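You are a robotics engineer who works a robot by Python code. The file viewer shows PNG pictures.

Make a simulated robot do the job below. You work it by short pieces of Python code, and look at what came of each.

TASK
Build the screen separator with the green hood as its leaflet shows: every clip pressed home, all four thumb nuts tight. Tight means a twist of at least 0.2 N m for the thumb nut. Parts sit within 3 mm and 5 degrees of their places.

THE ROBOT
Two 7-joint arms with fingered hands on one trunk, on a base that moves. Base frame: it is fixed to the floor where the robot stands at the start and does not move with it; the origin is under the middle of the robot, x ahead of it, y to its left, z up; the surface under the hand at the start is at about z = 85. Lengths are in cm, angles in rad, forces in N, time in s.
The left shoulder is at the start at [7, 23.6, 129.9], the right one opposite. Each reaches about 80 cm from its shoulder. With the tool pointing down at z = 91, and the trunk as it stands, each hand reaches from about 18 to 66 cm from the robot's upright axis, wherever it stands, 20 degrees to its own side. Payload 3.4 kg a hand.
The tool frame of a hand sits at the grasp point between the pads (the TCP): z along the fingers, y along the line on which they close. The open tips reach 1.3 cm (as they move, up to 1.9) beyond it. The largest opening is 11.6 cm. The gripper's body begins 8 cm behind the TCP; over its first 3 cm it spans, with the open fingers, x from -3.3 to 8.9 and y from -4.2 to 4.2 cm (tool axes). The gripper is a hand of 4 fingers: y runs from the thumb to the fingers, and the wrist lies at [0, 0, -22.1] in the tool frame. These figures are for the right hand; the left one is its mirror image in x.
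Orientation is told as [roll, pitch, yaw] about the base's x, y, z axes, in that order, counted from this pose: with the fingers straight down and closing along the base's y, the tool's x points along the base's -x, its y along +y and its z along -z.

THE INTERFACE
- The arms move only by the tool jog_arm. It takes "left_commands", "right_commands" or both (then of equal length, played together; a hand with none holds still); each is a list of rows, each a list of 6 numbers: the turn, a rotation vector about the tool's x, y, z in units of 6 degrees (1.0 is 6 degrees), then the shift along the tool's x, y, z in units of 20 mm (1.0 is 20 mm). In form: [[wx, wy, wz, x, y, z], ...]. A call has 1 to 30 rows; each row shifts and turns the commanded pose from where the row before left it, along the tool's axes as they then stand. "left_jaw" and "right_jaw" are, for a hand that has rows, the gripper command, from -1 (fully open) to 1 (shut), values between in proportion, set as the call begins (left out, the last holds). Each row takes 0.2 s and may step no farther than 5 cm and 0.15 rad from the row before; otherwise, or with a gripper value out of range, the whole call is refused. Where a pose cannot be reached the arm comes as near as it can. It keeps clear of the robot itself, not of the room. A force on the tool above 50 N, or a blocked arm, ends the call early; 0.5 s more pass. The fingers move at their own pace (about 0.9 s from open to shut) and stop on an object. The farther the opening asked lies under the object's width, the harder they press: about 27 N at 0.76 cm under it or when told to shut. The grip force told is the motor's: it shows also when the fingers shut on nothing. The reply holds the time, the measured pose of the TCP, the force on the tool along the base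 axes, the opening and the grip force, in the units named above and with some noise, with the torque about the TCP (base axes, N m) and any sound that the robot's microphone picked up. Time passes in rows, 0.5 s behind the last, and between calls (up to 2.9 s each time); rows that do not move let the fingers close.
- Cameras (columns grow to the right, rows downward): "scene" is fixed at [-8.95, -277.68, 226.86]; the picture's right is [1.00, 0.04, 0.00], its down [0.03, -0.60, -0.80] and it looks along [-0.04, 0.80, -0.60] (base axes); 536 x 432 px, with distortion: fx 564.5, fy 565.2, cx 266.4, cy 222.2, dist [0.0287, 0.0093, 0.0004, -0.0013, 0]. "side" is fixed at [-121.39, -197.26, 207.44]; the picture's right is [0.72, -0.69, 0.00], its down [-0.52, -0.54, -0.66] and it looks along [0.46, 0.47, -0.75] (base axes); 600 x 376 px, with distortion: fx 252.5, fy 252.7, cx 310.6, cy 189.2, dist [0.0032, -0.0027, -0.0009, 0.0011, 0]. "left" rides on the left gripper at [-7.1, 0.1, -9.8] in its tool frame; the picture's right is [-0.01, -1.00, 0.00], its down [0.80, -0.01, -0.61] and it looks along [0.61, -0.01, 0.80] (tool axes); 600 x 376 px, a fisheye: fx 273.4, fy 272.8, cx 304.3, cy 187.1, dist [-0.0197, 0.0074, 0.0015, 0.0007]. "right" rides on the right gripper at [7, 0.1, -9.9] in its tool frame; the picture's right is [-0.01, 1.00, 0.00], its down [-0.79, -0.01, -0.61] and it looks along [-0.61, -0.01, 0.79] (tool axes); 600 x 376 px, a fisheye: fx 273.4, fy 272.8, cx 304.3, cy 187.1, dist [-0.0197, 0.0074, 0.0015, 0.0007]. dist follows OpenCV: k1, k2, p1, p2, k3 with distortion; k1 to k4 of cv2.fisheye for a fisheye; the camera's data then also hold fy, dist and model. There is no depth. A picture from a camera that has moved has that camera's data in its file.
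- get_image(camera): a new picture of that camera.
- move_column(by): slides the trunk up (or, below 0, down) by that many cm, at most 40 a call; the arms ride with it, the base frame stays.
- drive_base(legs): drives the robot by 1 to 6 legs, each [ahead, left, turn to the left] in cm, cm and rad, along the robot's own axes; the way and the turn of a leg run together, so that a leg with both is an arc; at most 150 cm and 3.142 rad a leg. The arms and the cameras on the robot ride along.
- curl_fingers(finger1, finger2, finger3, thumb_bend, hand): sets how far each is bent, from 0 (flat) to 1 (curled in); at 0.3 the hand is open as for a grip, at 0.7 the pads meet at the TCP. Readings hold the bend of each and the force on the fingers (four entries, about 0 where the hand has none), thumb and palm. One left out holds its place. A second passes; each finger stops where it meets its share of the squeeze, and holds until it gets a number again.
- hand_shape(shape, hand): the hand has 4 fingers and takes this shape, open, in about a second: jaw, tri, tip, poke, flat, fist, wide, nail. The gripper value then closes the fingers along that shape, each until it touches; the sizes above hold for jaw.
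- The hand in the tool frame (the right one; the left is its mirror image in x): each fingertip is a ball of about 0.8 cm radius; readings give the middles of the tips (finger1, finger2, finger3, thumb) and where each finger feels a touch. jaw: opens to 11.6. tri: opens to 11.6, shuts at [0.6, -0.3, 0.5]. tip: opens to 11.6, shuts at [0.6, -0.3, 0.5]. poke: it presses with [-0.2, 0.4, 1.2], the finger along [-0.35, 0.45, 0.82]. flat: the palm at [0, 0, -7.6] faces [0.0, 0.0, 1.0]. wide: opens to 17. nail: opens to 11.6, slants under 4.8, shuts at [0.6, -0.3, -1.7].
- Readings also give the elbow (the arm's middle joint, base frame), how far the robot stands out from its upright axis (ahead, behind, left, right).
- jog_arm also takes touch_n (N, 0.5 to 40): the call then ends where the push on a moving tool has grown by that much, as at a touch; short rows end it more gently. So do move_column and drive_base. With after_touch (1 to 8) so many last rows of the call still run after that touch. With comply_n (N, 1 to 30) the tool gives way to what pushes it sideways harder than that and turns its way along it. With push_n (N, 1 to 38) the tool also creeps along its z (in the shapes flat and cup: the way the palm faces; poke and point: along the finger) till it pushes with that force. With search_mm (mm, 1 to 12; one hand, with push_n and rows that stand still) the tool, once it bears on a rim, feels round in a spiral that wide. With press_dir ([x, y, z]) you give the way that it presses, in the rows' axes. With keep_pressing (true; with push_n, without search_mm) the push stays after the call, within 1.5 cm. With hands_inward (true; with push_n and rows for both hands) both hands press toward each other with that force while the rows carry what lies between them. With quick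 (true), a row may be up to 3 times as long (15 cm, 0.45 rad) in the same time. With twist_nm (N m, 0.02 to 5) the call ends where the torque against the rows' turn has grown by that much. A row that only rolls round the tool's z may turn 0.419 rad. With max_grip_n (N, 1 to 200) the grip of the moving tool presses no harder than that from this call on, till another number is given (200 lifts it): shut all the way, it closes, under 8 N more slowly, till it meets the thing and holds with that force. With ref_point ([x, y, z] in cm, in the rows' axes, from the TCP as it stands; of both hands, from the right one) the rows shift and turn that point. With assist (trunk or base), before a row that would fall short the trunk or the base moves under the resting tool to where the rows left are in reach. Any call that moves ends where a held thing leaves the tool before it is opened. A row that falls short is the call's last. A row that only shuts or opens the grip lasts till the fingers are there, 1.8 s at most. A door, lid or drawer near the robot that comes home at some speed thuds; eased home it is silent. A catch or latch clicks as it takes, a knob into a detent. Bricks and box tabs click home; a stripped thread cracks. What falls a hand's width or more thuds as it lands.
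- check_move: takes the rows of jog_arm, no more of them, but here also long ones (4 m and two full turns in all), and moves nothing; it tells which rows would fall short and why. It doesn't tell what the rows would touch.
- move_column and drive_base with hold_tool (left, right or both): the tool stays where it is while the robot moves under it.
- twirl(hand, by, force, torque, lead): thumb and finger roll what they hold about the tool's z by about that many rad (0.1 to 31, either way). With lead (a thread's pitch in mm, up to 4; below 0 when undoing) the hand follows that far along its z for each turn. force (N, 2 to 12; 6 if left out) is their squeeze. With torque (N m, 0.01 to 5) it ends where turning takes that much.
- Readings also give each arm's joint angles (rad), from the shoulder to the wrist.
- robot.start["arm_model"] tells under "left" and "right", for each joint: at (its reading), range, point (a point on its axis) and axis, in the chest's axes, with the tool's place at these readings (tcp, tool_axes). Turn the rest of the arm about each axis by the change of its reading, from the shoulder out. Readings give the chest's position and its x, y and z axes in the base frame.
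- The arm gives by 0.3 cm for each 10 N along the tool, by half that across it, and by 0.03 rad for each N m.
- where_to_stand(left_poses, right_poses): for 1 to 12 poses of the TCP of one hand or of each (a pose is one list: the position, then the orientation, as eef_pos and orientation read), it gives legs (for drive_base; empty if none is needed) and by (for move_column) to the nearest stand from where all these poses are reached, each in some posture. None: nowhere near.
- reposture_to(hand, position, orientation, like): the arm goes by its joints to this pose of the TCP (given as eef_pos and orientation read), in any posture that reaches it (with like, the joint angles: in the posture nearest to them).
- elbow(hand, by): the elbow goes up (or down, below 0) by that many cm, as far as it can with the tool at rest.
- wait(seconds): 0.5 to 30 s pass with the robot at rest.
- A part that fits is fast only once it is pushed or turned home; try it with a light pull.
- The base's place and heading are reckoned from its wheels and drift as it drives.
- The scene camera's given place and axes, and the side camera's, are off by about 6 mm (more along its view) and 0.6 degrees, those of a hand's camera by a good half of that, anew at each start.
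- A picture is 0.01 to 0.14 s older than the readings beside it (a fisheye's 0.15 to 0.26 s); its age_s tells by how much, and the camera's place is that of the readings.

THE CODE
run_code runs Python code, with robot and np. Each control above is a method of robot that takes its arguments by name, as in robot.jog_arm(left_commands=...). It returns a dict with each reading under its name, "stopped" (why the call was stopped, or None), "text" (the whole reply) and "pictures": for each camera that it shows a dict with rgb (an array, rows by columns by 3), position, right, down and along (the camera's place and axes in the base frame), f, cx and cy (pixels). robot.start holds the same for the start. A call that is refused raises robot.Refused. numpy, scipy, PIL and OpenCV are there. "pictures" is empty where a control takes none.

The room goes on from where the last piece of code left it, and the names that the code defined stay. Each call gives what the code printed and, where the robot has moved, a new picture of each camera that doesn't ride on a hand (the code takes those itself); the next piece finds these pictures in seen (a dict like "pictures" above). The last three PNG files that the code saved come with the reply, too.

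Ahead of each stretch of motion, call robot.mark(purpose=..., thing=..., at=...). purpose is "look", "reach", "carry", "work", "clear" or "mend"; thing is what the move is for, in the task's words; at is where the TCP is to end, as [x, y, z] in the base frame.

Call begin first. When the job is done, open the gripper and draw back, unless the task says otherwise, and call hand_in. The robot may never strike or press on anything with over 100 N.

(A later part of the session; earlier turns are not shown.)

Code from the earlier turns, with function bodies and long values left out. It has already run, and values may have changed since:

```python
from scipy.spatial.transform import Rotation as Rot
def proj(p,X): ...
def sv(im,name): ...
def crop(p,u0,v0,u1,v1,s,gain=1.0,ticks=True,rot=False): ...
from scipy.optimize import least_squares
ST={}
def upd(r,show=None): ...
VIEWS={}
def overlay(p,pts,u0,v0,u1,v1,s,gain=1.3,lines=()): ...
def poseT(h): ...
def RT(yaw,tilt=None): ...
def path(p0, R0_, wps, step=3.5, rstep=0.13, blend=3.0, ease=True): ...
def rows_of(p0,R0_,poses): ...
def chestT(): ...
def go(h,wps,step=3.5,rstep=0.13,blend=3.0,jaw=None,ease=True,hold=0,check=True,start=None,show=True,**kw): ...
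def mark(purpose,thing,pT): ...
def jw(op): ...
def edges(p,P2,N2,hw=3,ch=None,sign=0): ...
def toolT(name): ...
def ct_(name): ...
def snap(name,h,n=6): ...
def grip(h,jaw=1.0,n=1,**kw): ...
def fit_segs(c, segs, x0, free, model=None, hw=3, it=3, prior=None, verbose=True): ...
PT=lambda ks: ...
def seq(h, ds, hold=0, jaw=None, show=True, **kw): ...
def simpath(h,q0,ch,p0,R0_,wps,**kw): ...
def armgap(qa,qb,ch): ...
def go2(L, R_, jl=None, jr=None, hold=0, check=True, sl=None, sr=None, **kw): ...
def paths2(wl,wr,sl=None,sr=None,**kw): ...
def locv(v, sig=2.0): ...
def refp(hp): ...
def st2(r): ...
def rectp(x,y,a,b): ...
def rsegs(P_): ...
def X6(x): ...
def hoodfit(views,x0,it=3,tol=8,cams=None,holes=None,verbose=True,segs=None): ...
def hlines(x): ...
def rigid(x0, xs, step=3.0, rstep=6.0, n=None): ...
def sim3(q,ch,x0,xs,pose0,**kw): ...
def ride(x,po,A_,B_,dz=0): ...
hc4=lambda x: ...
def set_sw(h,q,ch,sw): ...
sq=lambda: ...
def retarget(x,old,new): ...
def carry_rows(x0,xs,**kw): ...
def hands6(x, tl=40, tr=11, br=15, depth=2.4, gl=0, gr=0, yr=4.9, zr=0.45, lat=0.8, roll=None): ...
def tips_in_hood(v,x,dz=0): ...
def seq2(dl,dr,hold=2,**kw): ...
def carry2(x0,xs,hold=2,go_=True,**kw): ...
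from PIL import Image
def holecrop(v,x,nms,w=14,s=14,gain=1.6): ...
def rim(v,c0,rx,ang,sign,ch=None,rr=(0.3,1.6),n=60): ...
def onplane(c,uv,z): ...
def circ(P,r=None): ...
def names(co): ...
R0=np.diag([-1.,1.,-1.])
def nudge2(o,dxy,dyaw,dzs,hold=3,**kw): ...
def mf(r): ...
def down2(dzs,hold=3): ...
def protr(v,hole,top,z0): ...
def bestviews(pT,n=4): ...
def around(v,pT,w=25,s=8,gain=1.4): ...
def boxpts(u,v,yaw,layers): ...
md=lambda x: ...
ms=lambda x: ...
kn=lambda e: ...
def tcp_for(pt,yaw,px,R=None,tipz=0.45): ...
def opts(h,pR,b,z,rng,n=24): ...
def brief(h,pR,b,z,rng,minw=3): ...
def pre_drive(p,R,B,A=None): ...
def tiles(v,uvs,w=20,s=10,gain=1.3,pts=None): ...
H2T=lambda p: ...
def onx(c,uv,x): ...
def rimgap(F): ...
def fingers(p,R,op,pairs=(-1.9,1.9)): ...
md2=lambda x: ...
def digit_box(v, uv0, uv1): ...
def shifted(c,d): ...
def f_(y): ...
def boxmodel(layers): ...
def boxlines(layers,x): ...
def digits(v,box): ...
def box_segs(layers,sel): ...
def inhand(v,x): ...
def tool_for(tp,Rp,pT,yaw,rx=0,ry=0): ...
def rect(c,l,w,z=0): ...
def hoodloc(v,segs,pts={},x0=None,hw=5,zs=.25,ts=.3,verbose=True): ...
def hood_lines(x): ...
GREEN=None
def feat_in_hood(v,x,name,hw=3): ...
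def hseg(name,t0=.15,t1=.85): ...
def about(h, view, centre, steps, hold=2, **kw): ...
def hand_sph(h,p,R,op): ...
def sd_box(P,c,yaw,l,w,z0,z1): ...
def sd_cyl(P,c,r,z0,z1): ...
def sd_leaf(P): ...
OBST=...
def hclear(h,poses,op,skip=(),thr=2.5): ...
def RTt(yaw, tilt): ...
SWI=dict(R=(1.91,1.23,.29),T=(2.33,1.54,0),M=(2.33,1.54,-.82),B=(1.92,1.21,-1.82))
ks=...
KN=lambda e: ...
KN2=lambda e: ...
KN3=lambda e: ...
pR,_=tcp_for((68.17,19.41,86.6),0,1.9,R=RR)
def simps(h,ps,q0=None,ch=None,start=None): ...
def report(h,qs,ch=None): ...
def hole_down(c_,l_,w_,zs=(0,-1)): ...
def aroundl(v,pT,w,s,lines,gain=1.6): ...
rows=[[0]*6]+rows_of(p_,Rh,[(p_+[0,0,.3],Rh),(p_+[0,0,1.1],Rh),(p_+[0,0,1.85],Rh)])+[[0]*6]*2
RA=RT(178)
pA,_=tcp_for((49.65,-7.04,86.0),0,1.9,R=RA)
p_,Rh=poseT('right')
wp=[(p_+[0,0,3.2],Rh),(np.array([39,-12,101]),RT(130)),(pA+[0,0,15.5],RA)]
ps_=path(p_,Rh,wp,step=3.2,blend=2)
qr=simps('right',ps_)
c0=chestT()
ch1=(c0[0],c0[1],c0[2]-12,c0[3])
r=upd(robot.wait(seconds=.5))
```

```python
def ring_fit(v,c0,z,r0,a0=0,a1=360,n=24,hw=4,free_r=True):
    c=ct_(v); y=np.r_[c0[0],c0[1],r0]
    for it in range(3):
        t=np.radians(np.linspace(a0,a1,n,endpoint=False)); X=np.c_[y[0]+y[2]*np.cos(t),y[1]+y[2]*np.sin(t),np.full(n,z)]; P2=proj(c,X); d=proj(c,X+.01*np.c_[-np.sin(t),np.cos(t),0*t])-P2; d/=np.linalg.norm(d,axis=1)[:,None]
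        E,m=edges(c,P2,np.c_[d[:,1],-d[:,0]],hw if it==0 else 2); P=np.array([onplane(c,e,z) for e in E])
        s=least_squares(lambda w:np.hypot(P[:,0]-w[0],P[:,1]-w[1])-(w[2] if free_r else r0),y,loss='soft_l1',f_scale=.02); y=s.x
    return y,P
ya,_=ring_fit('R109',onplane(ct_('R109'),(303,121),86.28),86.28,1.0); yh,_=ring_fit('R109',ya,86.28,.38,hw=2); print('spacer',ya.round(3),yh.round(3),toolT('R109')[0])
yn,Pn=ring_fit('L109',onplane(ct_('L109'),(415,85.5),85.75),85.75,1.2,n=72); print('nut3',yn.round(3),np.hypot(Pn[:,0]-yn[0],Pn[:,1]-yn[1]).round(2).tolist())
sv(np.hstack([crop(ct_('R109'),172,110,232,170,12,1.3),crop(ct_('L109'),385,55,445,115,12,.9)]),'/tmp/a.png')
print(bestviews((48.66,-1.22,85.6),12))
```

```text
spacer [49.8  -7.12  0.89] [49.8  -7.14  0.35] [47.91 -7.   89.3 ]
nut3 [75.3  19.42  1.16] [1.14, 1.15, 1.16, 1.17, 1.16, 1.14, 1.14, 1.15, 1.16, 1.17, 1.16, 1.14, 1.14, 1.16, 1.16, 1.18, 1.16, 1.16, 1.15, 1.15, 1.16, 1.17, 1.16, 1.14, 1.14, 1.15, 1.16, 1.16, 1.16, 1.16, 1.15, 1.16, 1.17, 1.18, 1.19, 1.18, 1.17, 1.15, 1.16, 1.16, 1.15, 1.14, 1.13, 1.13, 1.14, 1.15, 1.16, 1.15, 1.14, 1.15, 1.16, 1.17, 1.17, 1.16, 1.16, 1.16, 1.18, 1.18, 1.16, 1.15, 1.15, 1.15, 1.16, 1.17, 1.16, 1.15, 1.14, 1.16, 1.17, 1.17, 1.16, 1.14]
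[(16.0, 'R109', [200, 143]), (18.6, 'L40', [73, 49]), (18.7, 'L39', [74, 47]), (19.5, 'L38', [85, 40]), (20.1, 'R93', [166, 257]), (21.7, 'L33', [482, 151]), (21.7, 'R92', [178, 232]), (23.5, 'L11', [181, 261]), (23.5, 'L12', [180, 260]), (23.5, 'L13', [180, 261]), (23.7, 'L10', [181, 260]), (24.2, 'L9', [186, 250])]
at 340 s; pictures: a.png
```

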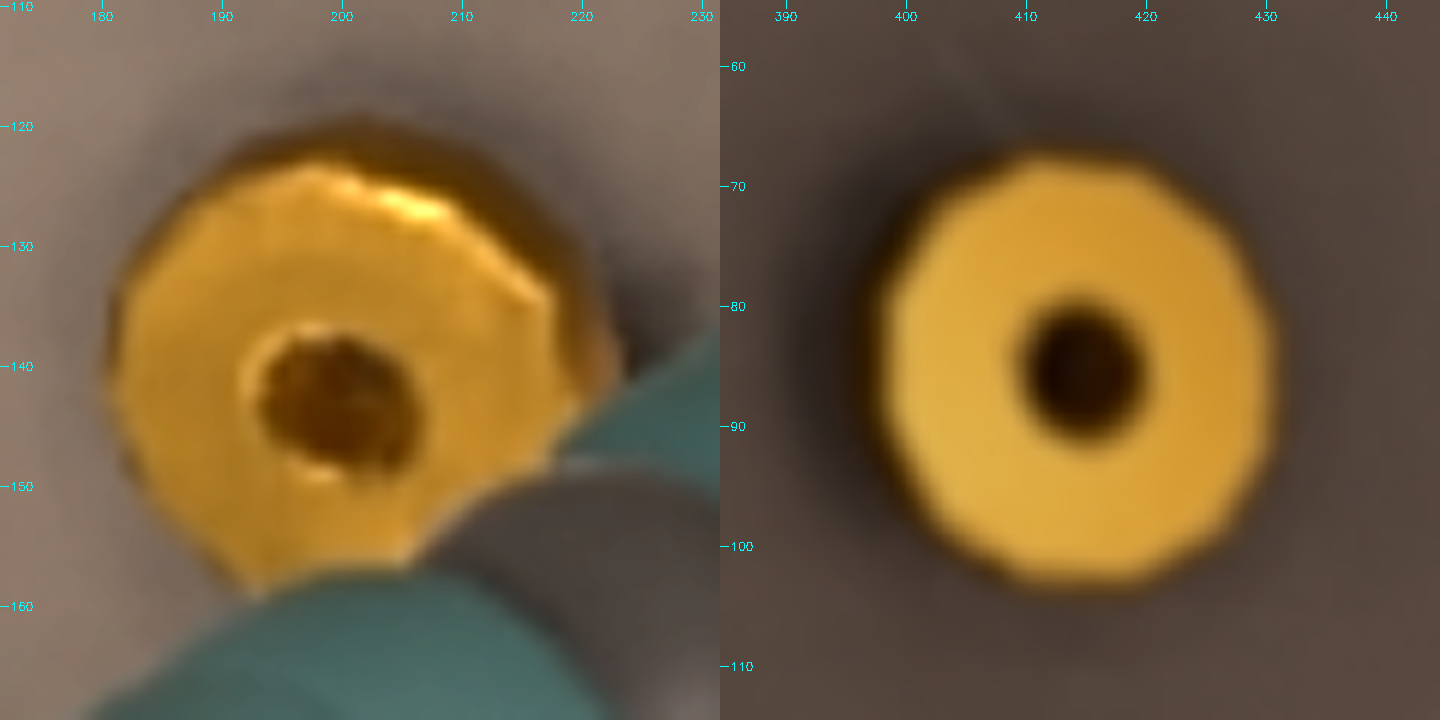

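```python
import inspect
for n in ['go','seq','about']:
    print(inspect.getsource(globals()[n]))
c=ct_('L109')
uv=proj(c,np.array([68.17,19.41,86.6])); print(uv)
xr=np.array([68.17,19.41,85.1+1.82,0,0,-62.3])
Image.fromarray(c['rgb']).resize((1200,752)).save('a.png')
u0,v0=int(uv[0])-35,int(uv[1])-35
Image.fromarray(overlay(c,{},u0,v0,u0+70,v0+70,12,lines=boxlines(SWI,xr))).save('b.png')
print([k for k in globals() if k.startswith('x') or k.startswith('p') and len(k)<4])
```

```text
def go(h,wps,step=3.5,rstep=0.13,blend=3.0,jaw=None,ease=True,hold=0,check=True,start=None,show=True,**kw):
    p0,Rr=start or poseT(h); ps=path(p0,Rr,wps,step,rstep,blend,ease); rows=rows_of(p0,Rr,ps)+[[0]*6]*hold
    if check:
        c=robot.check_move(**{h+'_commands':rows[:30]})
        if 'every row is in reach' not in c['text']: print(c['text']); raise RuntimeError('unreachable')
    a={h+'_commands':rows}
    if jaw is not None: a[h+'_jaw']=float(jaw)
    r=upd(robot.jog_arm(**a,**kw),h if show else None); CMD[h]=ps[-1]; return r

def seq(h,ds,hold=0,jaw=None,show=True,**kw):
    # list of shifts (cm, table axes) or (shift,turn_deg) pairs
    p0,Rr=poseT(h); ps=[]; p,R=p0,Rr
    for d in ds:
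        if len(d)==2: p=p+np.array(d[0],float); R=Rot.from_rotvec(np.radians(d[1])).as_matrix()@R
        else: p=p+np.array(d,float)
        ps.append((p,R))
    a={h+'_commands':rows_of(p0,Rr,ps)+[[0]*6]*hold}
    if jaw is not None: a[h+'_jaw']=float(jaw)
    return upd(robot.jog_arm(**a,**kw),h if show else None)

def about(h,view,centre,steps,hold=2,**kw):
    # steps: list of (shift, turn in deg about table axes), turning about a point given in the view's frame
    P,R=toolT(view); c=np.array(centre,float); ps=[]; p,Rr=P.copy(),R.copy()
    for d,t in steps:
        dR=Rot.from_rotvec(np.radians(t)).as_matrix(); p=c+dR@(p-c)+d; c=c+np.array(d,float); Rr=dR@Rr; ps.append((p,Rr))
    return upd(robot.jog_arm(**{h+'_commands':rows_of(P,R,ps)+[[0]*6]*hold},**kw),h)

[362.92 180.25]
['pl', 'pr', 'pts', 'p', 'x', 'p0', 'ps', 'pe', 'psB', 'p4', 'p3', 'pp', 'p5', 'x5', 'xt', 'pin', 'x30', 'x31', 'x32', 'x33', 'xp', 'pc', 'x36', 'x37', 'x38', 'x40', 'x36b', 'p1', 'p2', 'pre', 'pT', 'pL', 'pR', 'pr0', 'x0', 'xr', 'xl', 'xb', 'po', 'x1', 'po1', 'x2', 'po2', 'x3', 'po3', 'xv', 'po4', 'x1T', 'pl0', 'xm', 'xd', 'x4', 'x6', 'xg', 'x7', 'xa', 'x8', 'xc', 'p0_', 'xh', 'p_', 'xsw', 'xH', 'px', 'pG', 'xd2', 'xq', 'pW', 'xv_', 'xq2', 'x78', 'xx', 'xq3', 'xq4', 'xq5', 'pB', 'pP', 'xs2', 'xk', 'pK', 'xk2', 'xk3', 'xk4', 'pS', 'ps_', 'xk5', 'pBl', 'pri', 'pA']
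at 340 s; pictures: a.png, b.png
```

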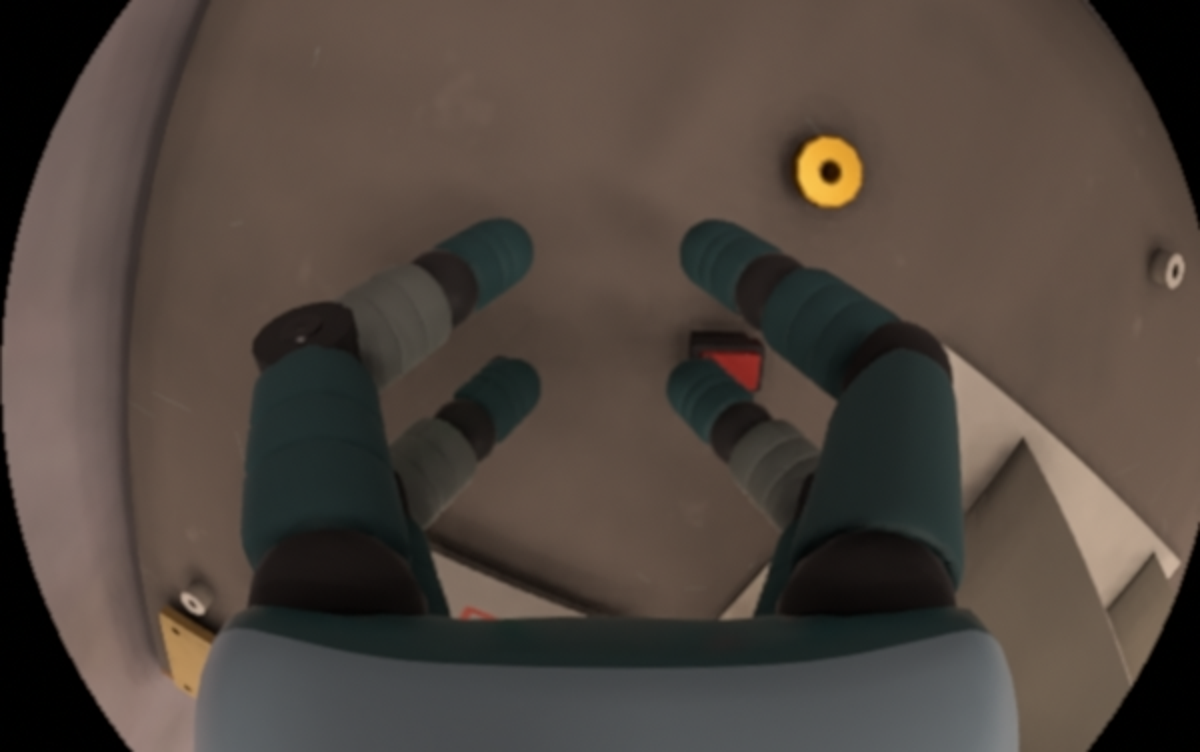

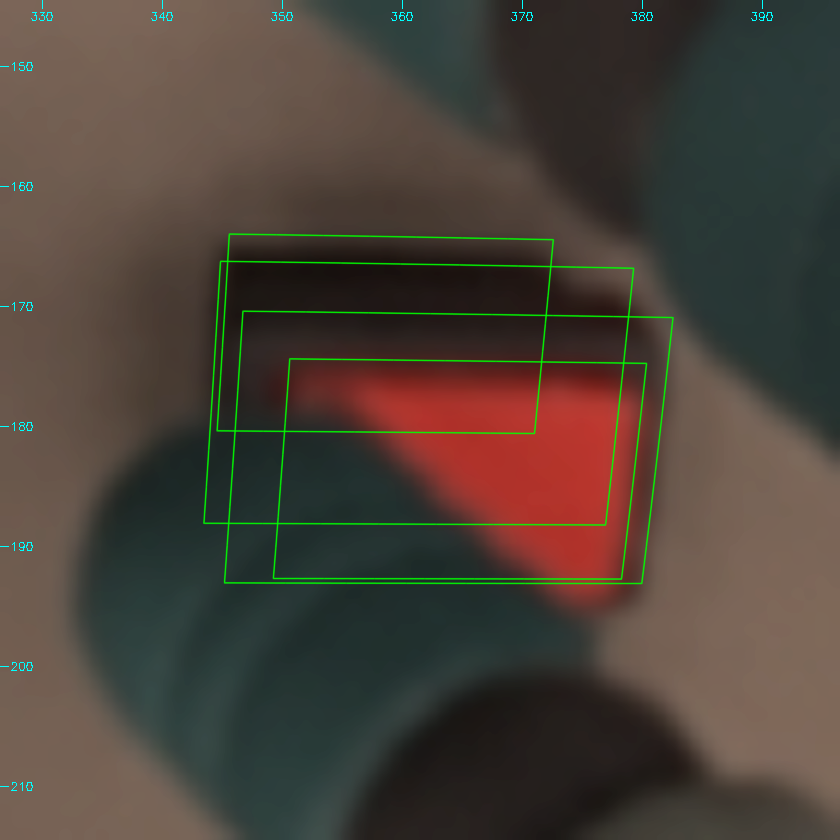

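```python
RR=RTt(27.7,-15)
pR,_=tcp_for((68.27,19.5,86.6),0,1.9,R=RR); print(pR)
print(hclear('left',[(pR+[0,0,2.4],RR),(pR,RR)],3.2,skip=('red',),thr=3))
mark('reach','red switch',pR)
r=go('left',[(pR+[0,0,2.4],RR)],hold=2,start=toolT('L109'))
snap('L110','left')
c=ct_('L110')
uv=proj(c,np.array([68.17,19.41,86.6])); print(uv)
u0,v0=int(uv[0])-45,int(uv[1])-40
Image.fromarray(c['rgb']).resize((1200,752)).save('a.png')
Image.fromarray(overlay(c,{},u0,v0,u0+90,v0+80,10,lines=boxlines(SWI,xr))).save('b.png')
```

```text
[69.79 20.3  87.53]
{'leaf': 2.24, 'table': 0.72, 'nut3': 1.5}
left t 341.1 T [69.83 20.37 89.98] rpyT [ -0.29 -14.95  27.84] F [0. 0. 0.] M [ 0.04 -0.01  0.02] open 3.16 gf 0.0 ff [0.0, 0.1, 0.0, 0.1, 0.0, 0.0]
    q [ 0.81 -0.05  0.09  0.87 -0.21 -1.43  2.02] sw -174 elbT [ 33.82  16.69 111.13] {'leaf': (2.5, 'hand'), 'wallL': (15.8, 'knuckle'), 'wallB': (12.7, 'cam'), 'stud': (10.6, 'elbow')} chestT [  5.64  -5.81 128.09] hd 0.2
     ['left_mean force: [-0.11, -0.35, 0.25]', 'right_mean force: [-0.17, -0.34, 0.44]', "left joints allow a turn about the tool's z of: [5.411, -1.047]", 'stops so far: 1']
[303.62 180.91]
at 341 s; pictures: scene, side, a.png, b.png
```

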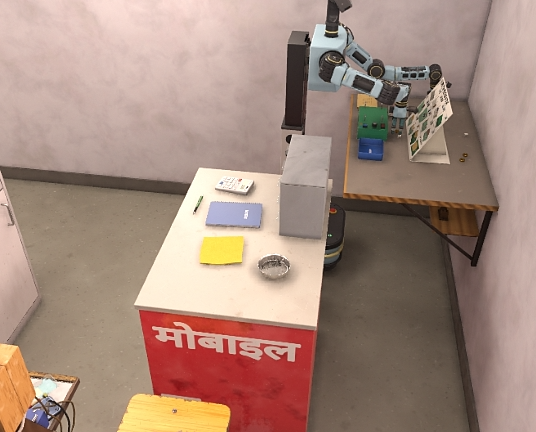

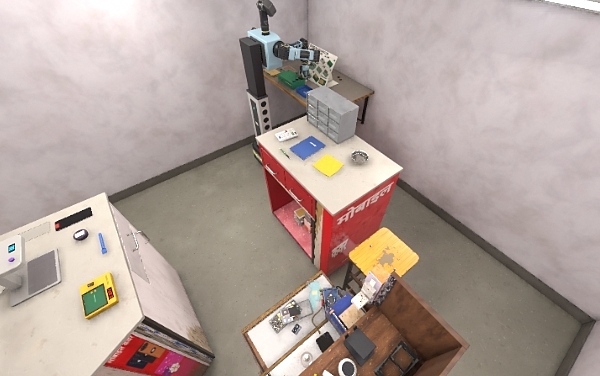

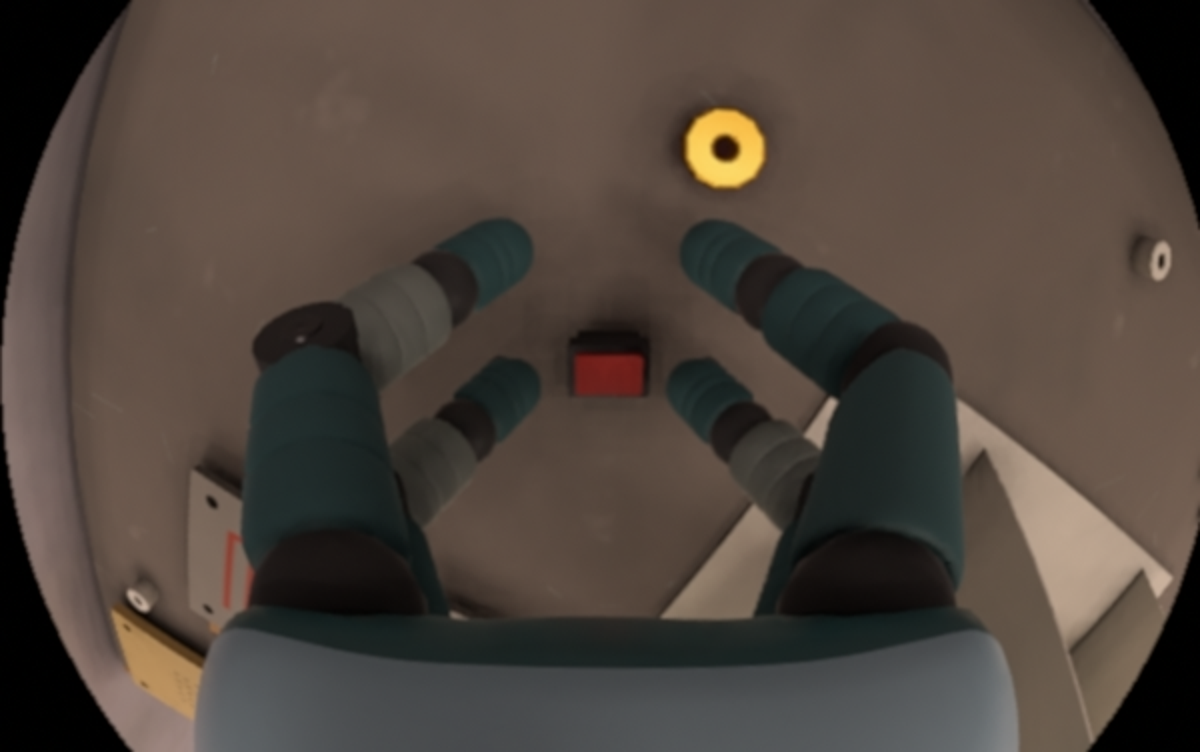

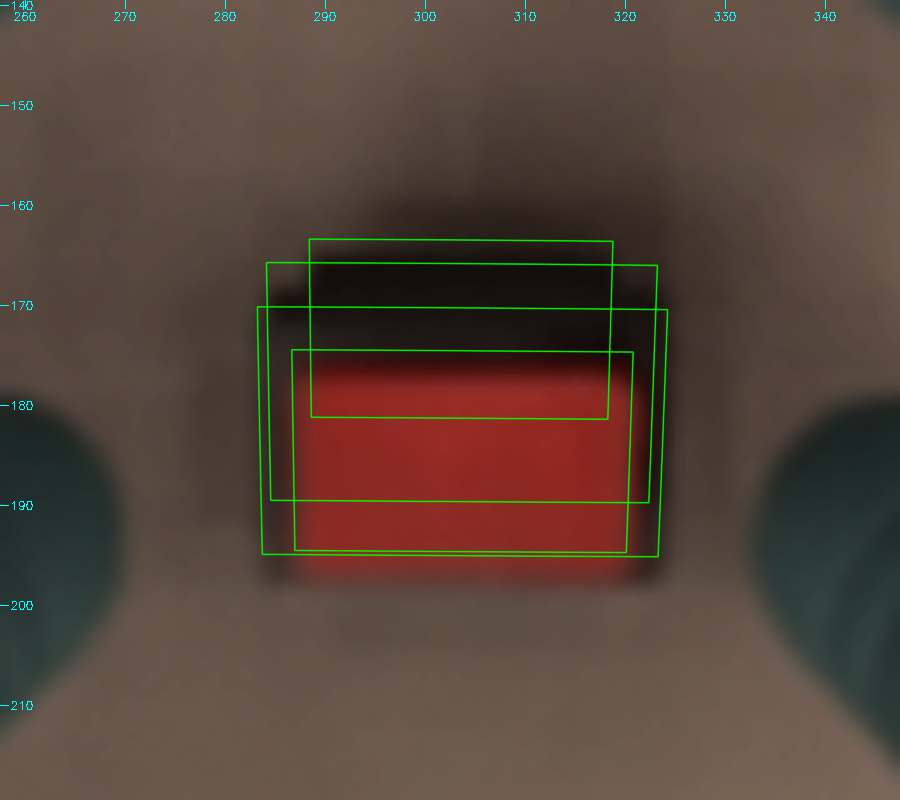

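```python
M=boxmodel(SWI)(np.array([0,0,0,0,0,0.]))
for k,v in M.items(): print(k,v, proj(c,boxmodel(SWI)(xr)[k]).round(1))
```

```text
Ra [-0.95  0.61  0.29] [286.7 174.5]
Rb [0.95 0.61 0.29] [320.8 174.7]
Rc [ 0.95 -0.61  0.29] [320.1 194.8]
Rd [-0.95 -0.61  0.29] [287.  194.5]
Ta [-1.17  0.77  0.  ] [283.2 170.2]
Tb [1.17 0.77 0.  ] [324.3 170.5]
Tc [ 1.17 -0.77  0.  ] [323.3 195.2]
Td [-1.17 -0.77  0.  ] [283.7 194.9]
Ma [-1.17  0.77 -0.82] [284.2 165.8]
Mb [ 1.17  0.77 -0.82] [323.2 166. ]
Mc [ 1.17 -0.77 -0.82] [322.4 189.8]
Md [-1.17 -0.77 -0.82] [284.6 189.5]
Ba [-0.96  0.6  -1.82] [288.4 163.4]
Bb [ 0.96  0.6  -1.82] [318.8 163.6]
Bc [ 0.96 -0.6  -1.82] [318.3 181.4]
Bd [-0.96 -0.6  -1.82] [288.6 181.2]
at 341 s; pictures: none, as the robot has not moved
```

```python
M0=boxmodel(SWI)(np.zeros(6))
REDCH=np.array([1,-.5,-.5])
def sseg(k,t0=.2,t1=.8,ch=None): return (M0[k[0]+k[1]],M0[k[0]+k[2]],t0,t1,ch)
x0=xr+[-.13,-.07,0,0,0,0]
segs=[sseg('Rab',ch=REDCH),sseg('Rcd',ch=REDCH),sseg('Rbc',ch=REDCH),sseg('Rad',ch=REDCH),sseg('Bab'),sseg('Tad',.05,.5),sseg('Tbc',.05,.5)]
print(GREEN)
x,_=fit_segs(c,segs,x0,[0,1,5]); xred=x.copy()
x2,_=fit_segs(c,segs,x0,[0,1,2,5])
Image.fromarray(overlay(c,{},u0,v0,u0+90,v0+80,10,gain=2.0,lines=boxlines(SWI,x))).save('b.png')
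P,R=toolT('L110'); print(P, VIEWS['L110']['tips'])
print(inhand('L110',x)[0])
```

```text
None
fit [67.735, 19.188, 86.92, 0.0, 0.0, -62.787] res [-0.01, -0.38, 2.02, -0.31, -1.13, 0.24, -0.72] sd [0.46, 0.37, 0.02, 0.11, 1.09, 0.17, 0.11]
fit [67.32, 19.061, 85.882, 0.0, 0.0, -61.82] res [-0.26, -0.56, 2.0, -0.56, -0.4, 0.07, -0.15] sd [0.38, 0.03, 0.01, 0.05, 0.56, 0.15, 0.12]
[69.82 20.38 90.01] [[-1.94  2.32  0.5 ]
 [ 1.83  2.43  0.36]
 [ 1.9  -2.25  0.53]
 [-1.89 -2.47  0.41]]
[ 3.12 -0.07  2.37]
at 341 s; pictures: b.png
```

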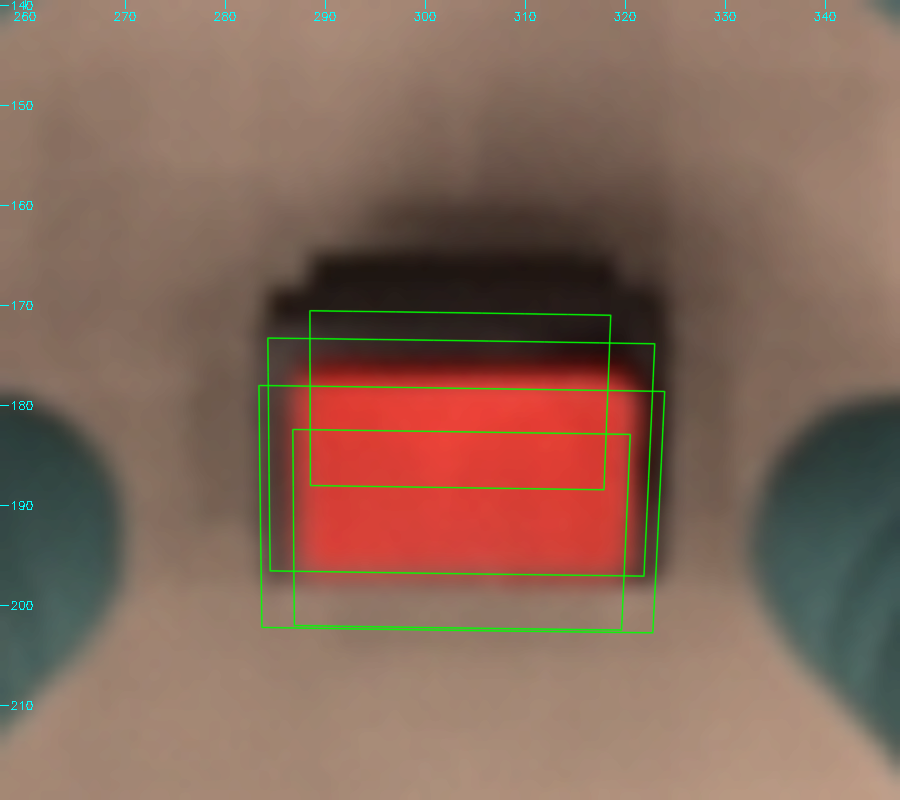

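```python
x0=xr+[-.13,-.07,0,0,0,0]
segs=[sseg('Rab'),sseg('Rcd',ch=None),sseg('Rbc'),sseg('Rad'),sseg('Bab'),sseg('Tad',.05,.5),sseg('Tbc',.05,.5)]
x,_=fit_segs(c,segs,x0,[0,1,5],hw=2); xred=x.copy()
x2,_=fit_segs(c,segs,x0,[0,1,2,5],hw=2)
Image.fromarray(overlay(c,{},u0,v0,u0+90,v0+80,10,gain=2.0,lines=boxlines(SWI,x))).save('b.png')
print(inhand('L110',x)[0])
```

```text
fit [68.058, 19.331, 86.92, 0.0, 0.0, -61.781] res [0.22, -0.17, -0.22, 0.15, -0.74, 0.58, -0.38] sd [0.06, 0.17, 0.04, 0.05, 0.05, 0.14, 0.09]
fit [68.165, 19.392, 87.224, 0.0, 0.0, -61.859] res [0.4, 0.0, 0.08, -0.2, -0.44, 0.12, 0.01] sd [0.05, 0.23, 0.04, 0.0, 0.07, 0.15, 0.09]
[ 2.78 -0.09  2.46]
at 341 s; pictures: b.png
```

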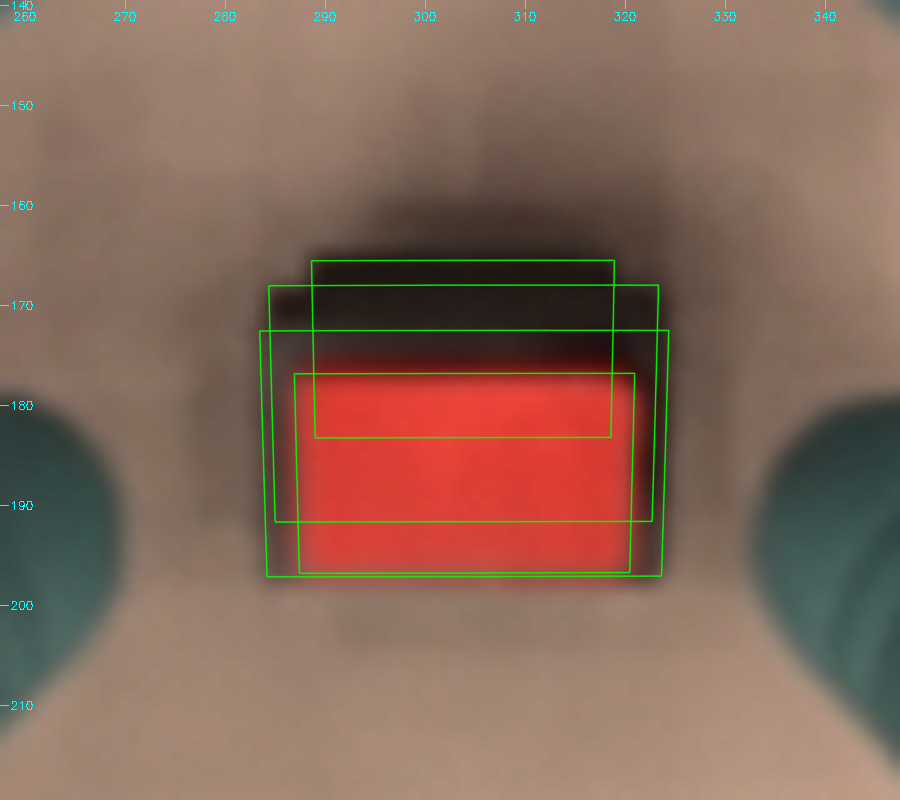

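```python
RR=RTt(28.1,-15)
pR,_=tcp_for((68.07,19.335,86.6),0,1.87,R=RR); print(pR)
mark('reach','red switch',pR)
r=go('left',[(pR+[0,0,1.2],RR),(pR,RR)],step=1.2,blend=.5,hold=2,start=toolT('L110'))
snap('L111','left'); c=ct_('L111')
x,_=fit_segs(c,segs[:5],xred,[0,1,5],hw=3); print(inhand('L111',x)[0])
uv=proj(c,x[:3]); u0,v0=int(uv[0])-55,int(uv[1])-40
Image.fromarray(overlay(c,{},u0,v0,u0+110,v0+80,9,gain=2.0,lines=boxlines(SWI,x))).save('b.png')
```

```text
[69.56 20.13 87.52]
left t 342.4 T [69.63 20.09 87.49] rpyT [  0.29 -15.01  28.07] F [ 1.18  0.25 -0.5 ] M [ 0.01  0.02 -0.03] open 3.16 gf 0.0 ff [0.0, 0.0, 0.1, 0.0, 0.1, 0.1]
    q [ 0.81 -0.05  0.09  0.79 -0.22 -1.36  2.05] sw -174 elbT [ 33.82  16.35 110.98] {'leaf': (2.0, 'hand'), 'wallL': (16.1, 'knuckle'), 'wallB': (12.9, 'cam'), 'stud': (10.5, 'elbow')} chestT [  5.65  -5.81 128.09] hd 0.2
     ['left_mean force: [-0.61, -0.17, -0.14]', 'right_mean force: [-0.09, 0.16, -0.47]', "left joints allow a turn about the tool's z of: [5.411, -1.047]", 'stops so far: 1']
fit [68.074, 19.344, 86.92, 0.0, 0.0, -61.959] res [0.66, 0.03, -0.05, 0.05, -0.76] sd [0.14, 0.11, 0.05, 0.05, 0.07]
[1.73 0.12 0.07]
at 342 s; pictures: scene, side, b.png
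```

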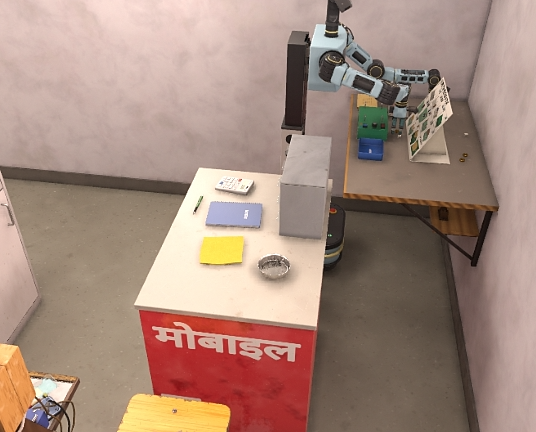

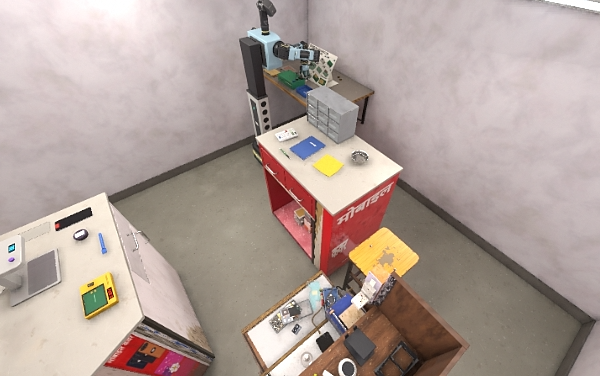

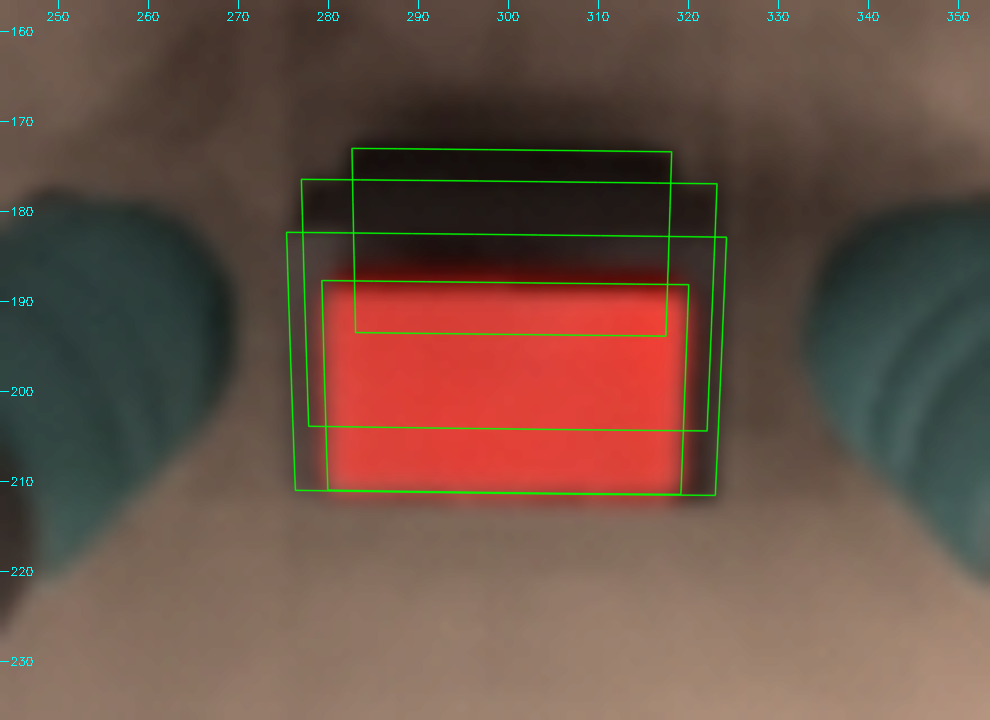

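```python
RA=RT(178)
pA,_=tcp_for((49.80,-7.12,86.0),178,1.88); print(pA)
PR,RRr=toolT('R109'); print(PR, VIEWS['R109']['tips'])
```

```text
[47.92 -7.05 86.45]
[47.91 -7.   89.3 ] [[ 1.81  2.15  0.5 ]
 [-1.91  2.16  0.5 ]
 [-1.9  -2.2   0.54]
 [ 1.86 -2.22  0.49]]
at 342 s; pictures: none, as the robot has not moved
```

```python
mark('reach','red switch and first spacer',pA)
PL,RL=toolT('L111')
Lp=[(PL,RL)]*5
Rp_=[(PR+(pA-PR)*f,RA) for f in (.2,.5,.8,.95,1)]
r=go2(Lp,Rp_,jl=1-2*1.0/17,hold=2,sl=(PL,RL),sr=(PR,RRr),max_grip_n=27)
print(ST['left_fingertips'])
snap('L112','left'); snap('R112','right')
c=ct_('L112')
x,_=fit_segs(c,segs[:5],xred,[0,1,5],hw=3); print(inhand('L112',x)[0])
uv=proj(c,x[:3]); u0,v0=int(uv[0])-55,int(uv[1])-40
Image.fromarray(overlay(c,{},u0,v0,u0+110,v0+80,9,gain=2.0,lines=boxlines(SWI,x))).save('b.png')
y,Pp=ring_fit('R112',(49.8,-7.12),86.28,.35); print(y)
y2,Pp=ring_fit('R112',(49.8,-7.12),86.28,.89); print(y2)
P,R=toolT('R112'); print(R.T@(np.r_[y[:2],86.0]-P))
Image.fromarray(around('R112',(49.8,-7.12,86.28),60,8)).save('a.png')
```

```text
left t 344.4 T [69.64 20.1  87.5 ] rpyT [  0.29 -15.01  28.07] F [0.32 0.64 0.  ] M [-0.01  0.02  0.01] open 1.38 gf 14.0 ff [0.0, 14.5, 14.6, 0.0, 0.0, 0.0]
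    q [ 0.81 -0.05  0.09  0.79 -0.22 -1.36  2.05] sw -174 elbT [ 33.82  16.35 110.98] {'leaf': (2.0, 'hand'), 'wallL': (16.1, 'knuckle'), 'wallB': (12.9, 'cam'), 'stud': (10.5, 'elbow')} chestT [  5.64  -5.81 128.09] hd 0.2
right t 344.4 T [47.89 -7.04 86.5 ] rpyT [  0.11   0.17 177.95] F [-0.99 -0.12  1.1 ] M [-0.04 -0.03  0.01] open 2.65 gf 0.0 ff [0.0, 0.0, 0.0, 0.0, 0.1, 0.0]
    q [ 1.28  0.27 -1.83  1.51 -1.85  1.23 -0.2 ] sw 88 elbT [ 38.17 -33.68 119.68] {'leaf': (1.5, 'cam'), 'wallL': (42.9, 'knuckle'), 'wallB': (30.8, 'cam'), 'stud': (3.5, 'hand')} chestT [  5.64  -5.81 128.09] hd 0.2
     ['left_mean force: [0.24, 0.12, 0.03]', 'left_touch: [-, [1.92, 1.19, 0.46], [1.88, -1.19, 0.49], -]', 'right_mean force: [0.24, -0.09, -0.37]', "left joints allow a turn about the tool's z of: [5.411, -1.047]", "right joints allow a turn about the tool's z of: [3.316, -2.793]", 'stops so far: 1']
[[-1.86, 0.59, 0.0], [1.93, 1.74, 0.45], [1.84, -1.71, 0.48], [-1.89, -0.59, 0.03]]
fit [68.034, 19.235, 86.92, 0.0, 0.0, -63.024] res [0.38, -0.11, -0.22, 0.24, -1.2] sd [0.15, 0.19, 0.09, 0.17, 0.08]
[1.82 0.04 0.05]
[49.7  -7.07  0.35]
[49.7  -7.08  0.89]
[1.85 0.   0.48]
at 344 s; pictures: scene, side, b.png, a.png
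```

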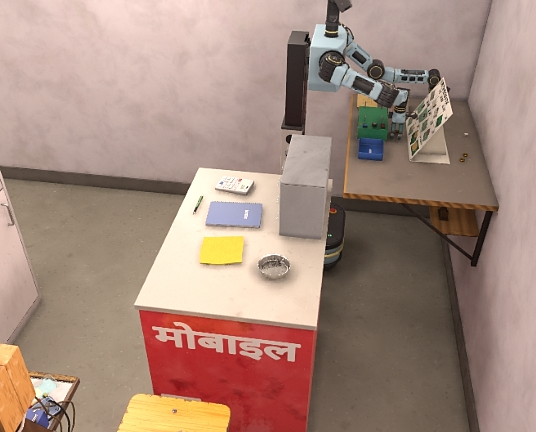

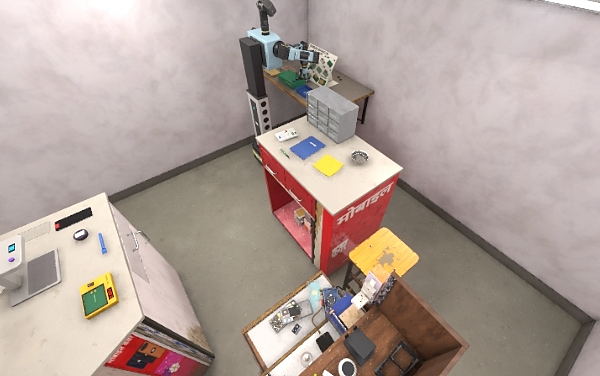

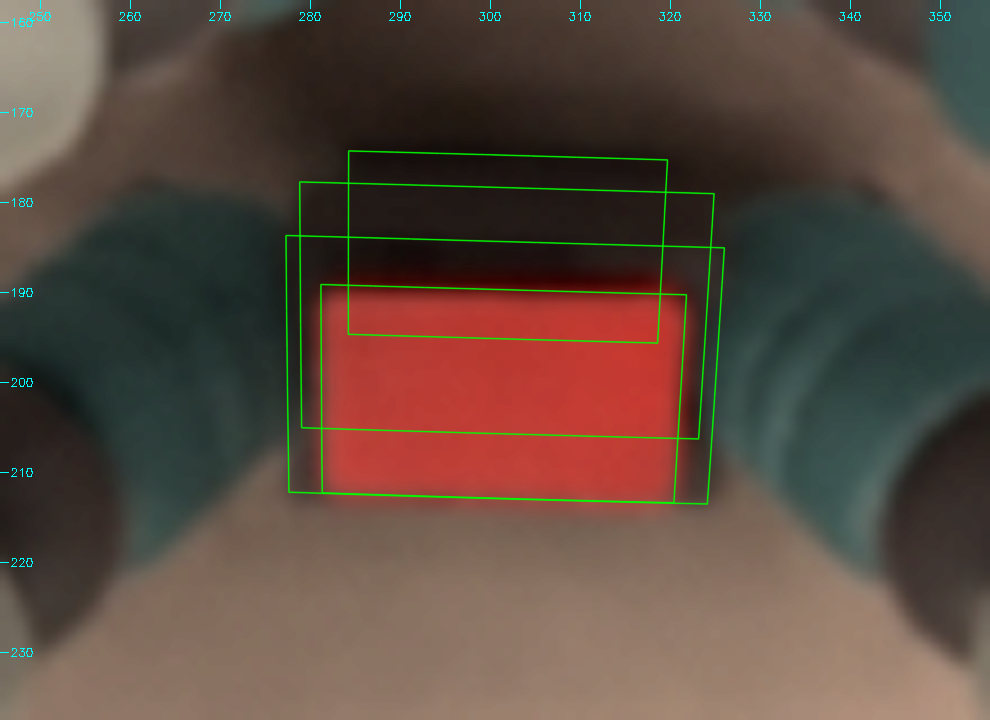

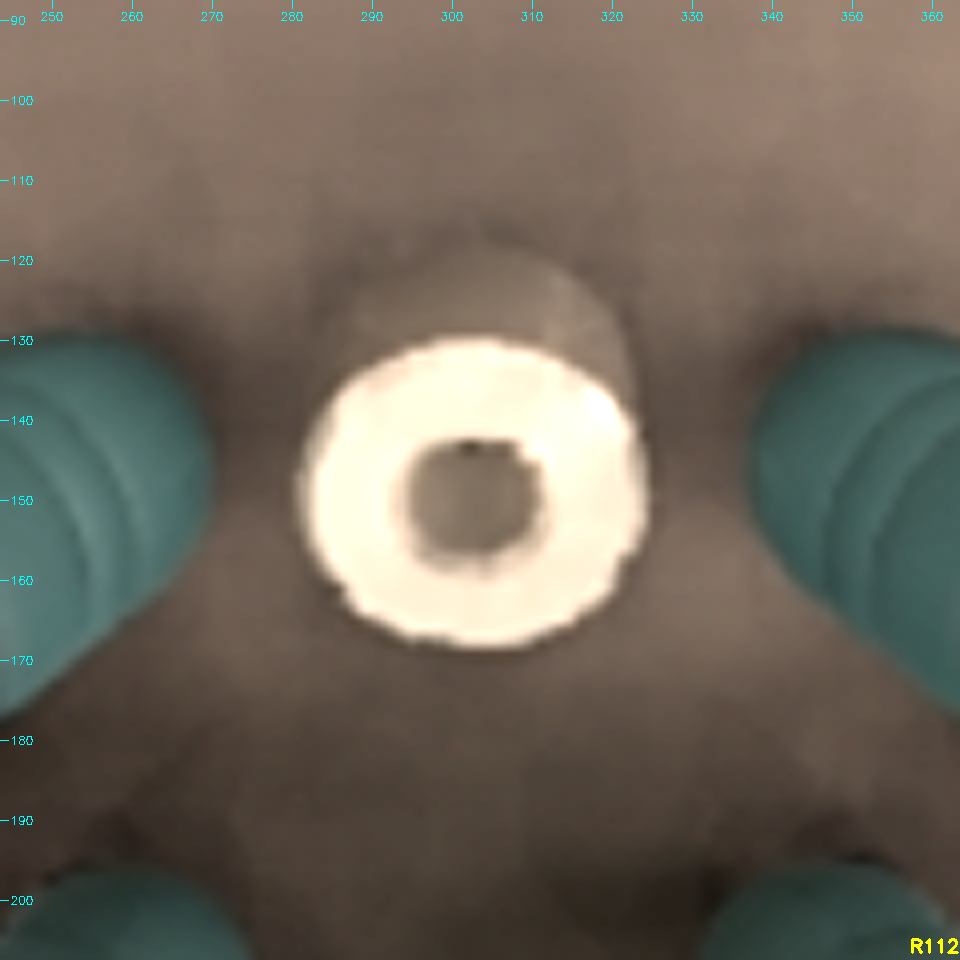

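```python
r=grip('right',jw(0.55),n=3,max_grip_n=27)
snap('R113','right')
y,Pp=ring_fit('R113',(49.72,-7.07),86.28,.35); print(y)
P,R=toolT('R113'); print(R.T@(np.r_[y[:2],86.28]-P))
Image.fromarray(around('R113',(49.8,-7.12,86.28),60,8,gain=1.0)).save('a.png')
```

```text
right t 346.0 T [47.9  -7.05 86.49] rpyT [  0.11   0.17 177.95] F [ 0.64 -0.32  0.  ] M [-0.01 -0.02  0.02] open 1.36 gf 27.3 ff [24.3, 0.0, 0.1, 0.1, 24.3, 0.0]
    q [ 1.28  0.27 -1.83  1.51 -1.85  1.23 -0.2 ] sw 88 elbT [ 38.17 -33.68 119.68] {'leaf': (1.5, 'cam'), 'wallL': (42.8, 'knuckle'), 'wallB': (30.8, 'cam'), 'stud': (3.5, 'hand')} chestT [  5.65  -5.81 128.09] hd 0.2
     ['left_mean force: [0.13, 0.12, -0.13]', 'left_touch: [-, [1.93, 1.2, 0.55], [1.88, -1.22, 0.57], -]', 'right_mean force: [-0.13, 0.04, 0.09]', 'right_touch: [[1.95, 1.02, 0.34], -, -, [1.8, -0.68, 0.26]]', "right joints allow a turn about the tool's z of: [3.316, -2.793]", 'stops so far: 1']
    tips [[1.92, 1.35, 0.4], [-1.89, 0.36, 0.15], [-1.9, -0.48, 0.09], [1.92, -1.2, 0.33]]
[49.63 -7.22  0.37]
[1.77 0.14 0.19]
at 346 s; pictures: scene, side, a.png
```

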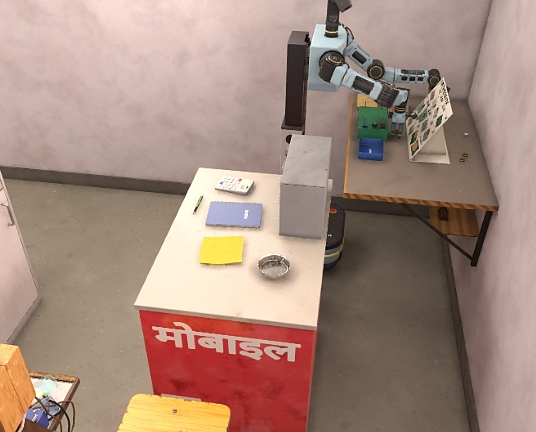

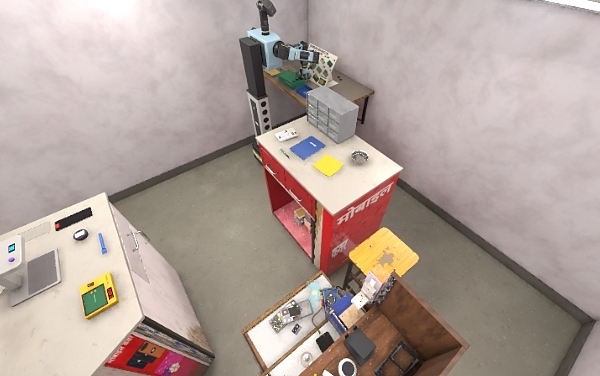

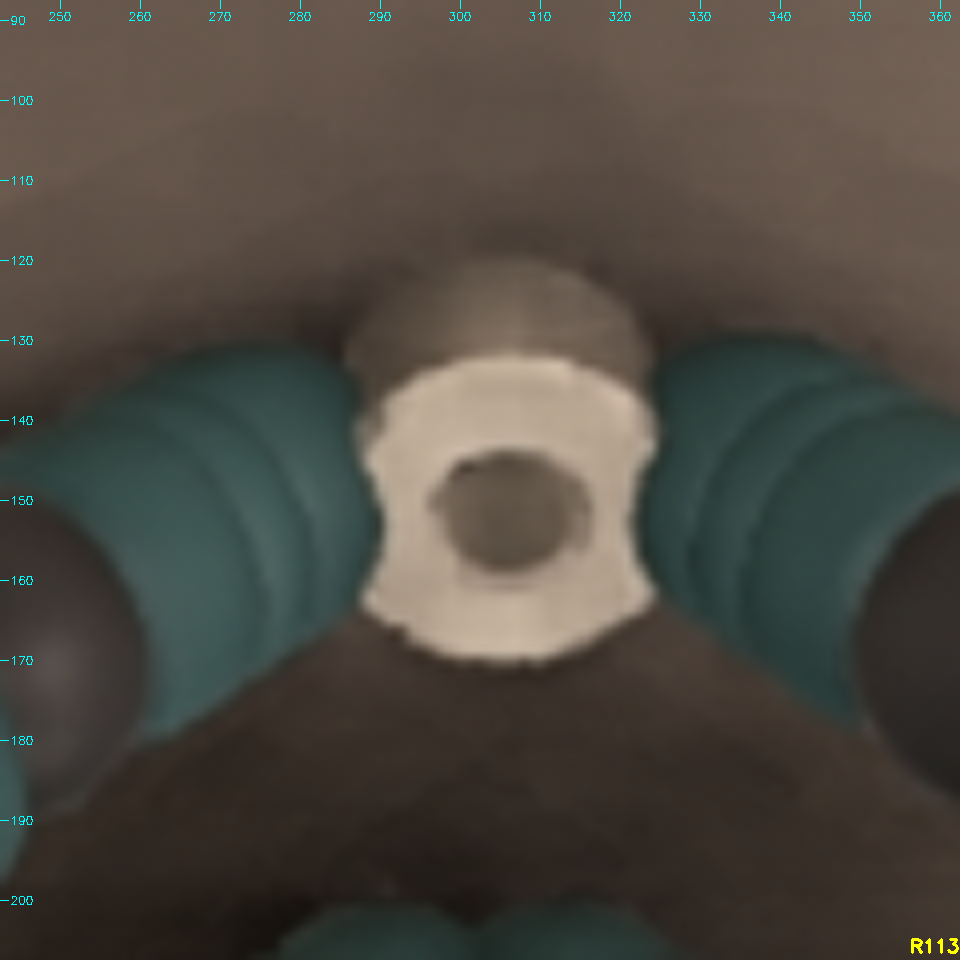

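```python
TIPS_R113=np.array(ST['right_fingertips']); SPA_IN=R.T@(np.r_[y[:2],86.28]-P)
tpR,RpR=inhand('L112',x); print(tpR, Rot.from_matrix(RpR).as_euler('xyz',degrees=True))
hR=H2T([11.5,-4.21,0]); print(hR)
pW,RW=tool_for(tpR,RpR,hR+[0,0,1.82+1.2],0.2-180); print(pW,Rot.from_matrix(RW@R0.T).as_euler('xyz',degrees=True))
pW,RW=tool_for(tpR,RpR,hR+[0,0,1.82+1.2],0.2); print(pW,Rot.from_matrix(RW@R0.T).as_euler('xyz',degrees=True))
```

```text
[1.82 0.04 0.05] [164.98   0.55 -88.9 ]
[31.2  -8.82 92.03]
[ 31.2  -10.57  95.57] [  0.26 -15.03 -88.66]
[31.2  -7.08 95.57] [  0.26 -15.03  91.34]
at 346 s; pictures: none, as the robot has not moved
```

```python
pW,RW=tool_for(tpR,RpR,hR+[0,0,1.82+1.3],0.2-180)
PL,RL=toolT('L112'); PR,RRr=toolT('R113')
wl=[(PL+[0,.5,4],RL),(np.array([58,21,97.5]),RTt(10,-15)),(np.array([42,8,101]),RTt(-45,-15)),(np.array([32,-10.7,100]),RW),(pW,RW)]
wr=[(PR+[0,0,5],RRr),(np.array([46.5,-12,95.5]),RT(170)),(np.array([42,-26,98]),RT(130)),(np.array([40,-33,99]),RT(110))]
Lp=path(PL,RL,wl,step=3.8,rstep=.14); Rp_=path(PR,RRr,wr,step=3.5); print(len(Lp),len(Rp_))
Rp_=Rp_+[Rp_[-1]]*(len(Lp)-len(Rp_))
ql=simps('left',Lp,start=(PL,RL)); qr=simps('right',Rp_,start=(PR,RRr))
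report('left',ql); report('right',qr)
print([armgap(a,b,chestT())[0] for a,b in zip(ql,qr)], armgap(ql[-1],qr[-1],chestT()))
print(hclear('left',Lp,2.0,skip=('red',),thr=3)); print(hclear('right',Rp_,1.4,skip=('spA',),thr=3))
print(np.array(ql)[:,5].round(2))
```

```text
20 13
left [-0.05, -0.01, -1.41, 2.23, -0.01, -1.98, 1.47] sw -177 {'wallL': (14.9, 'knuckle'), 'leaf': (1.7, 'knuckle')} margin 0.03 j6 minq2 -0.05 minq4 0.86
right [1.48, 1.38, -1.73, 2.32, -1.75, 1.4, 0.6] sw 86 {'wallL': (42.8, 'knuckle'), 'leaf': (2.4, 'cam')} margin 0.20 j4 minq2 0.28 minq4 1.55
[15.4, 16.4, 18.9, 21.3, 22.8, 23.4, 23.9, 25.9, 28.5, 31.3, 34.1, 35.2, 35.2, 35.2, 35.2, 11.6, 11.6, 11.6, 11.5, 11.9] (11.9, 'wrist', 'upper')
{'leaf': 2.11, 'table': 2.42, 'hood': 1.93, 'sFR': 2.86, 'knob': 1.65, 'blue': 1.86}
{'leaf': 2.76, 'table': 1.78, 'hood': 1.66, 'disp': 2.78, 'nutA': 2.98}
[-1.42 -1.55 -1.68 -1.79 -1.89 -1.95 -1.98 -1.98 -1.98 -1.98 -1.98 -1.98 -1.98 -1.98 -1.98 -1.98 -1.98 -1.98 -1.98 -1.98]
at 346 s; pictures: none, as the robot has not moved
```

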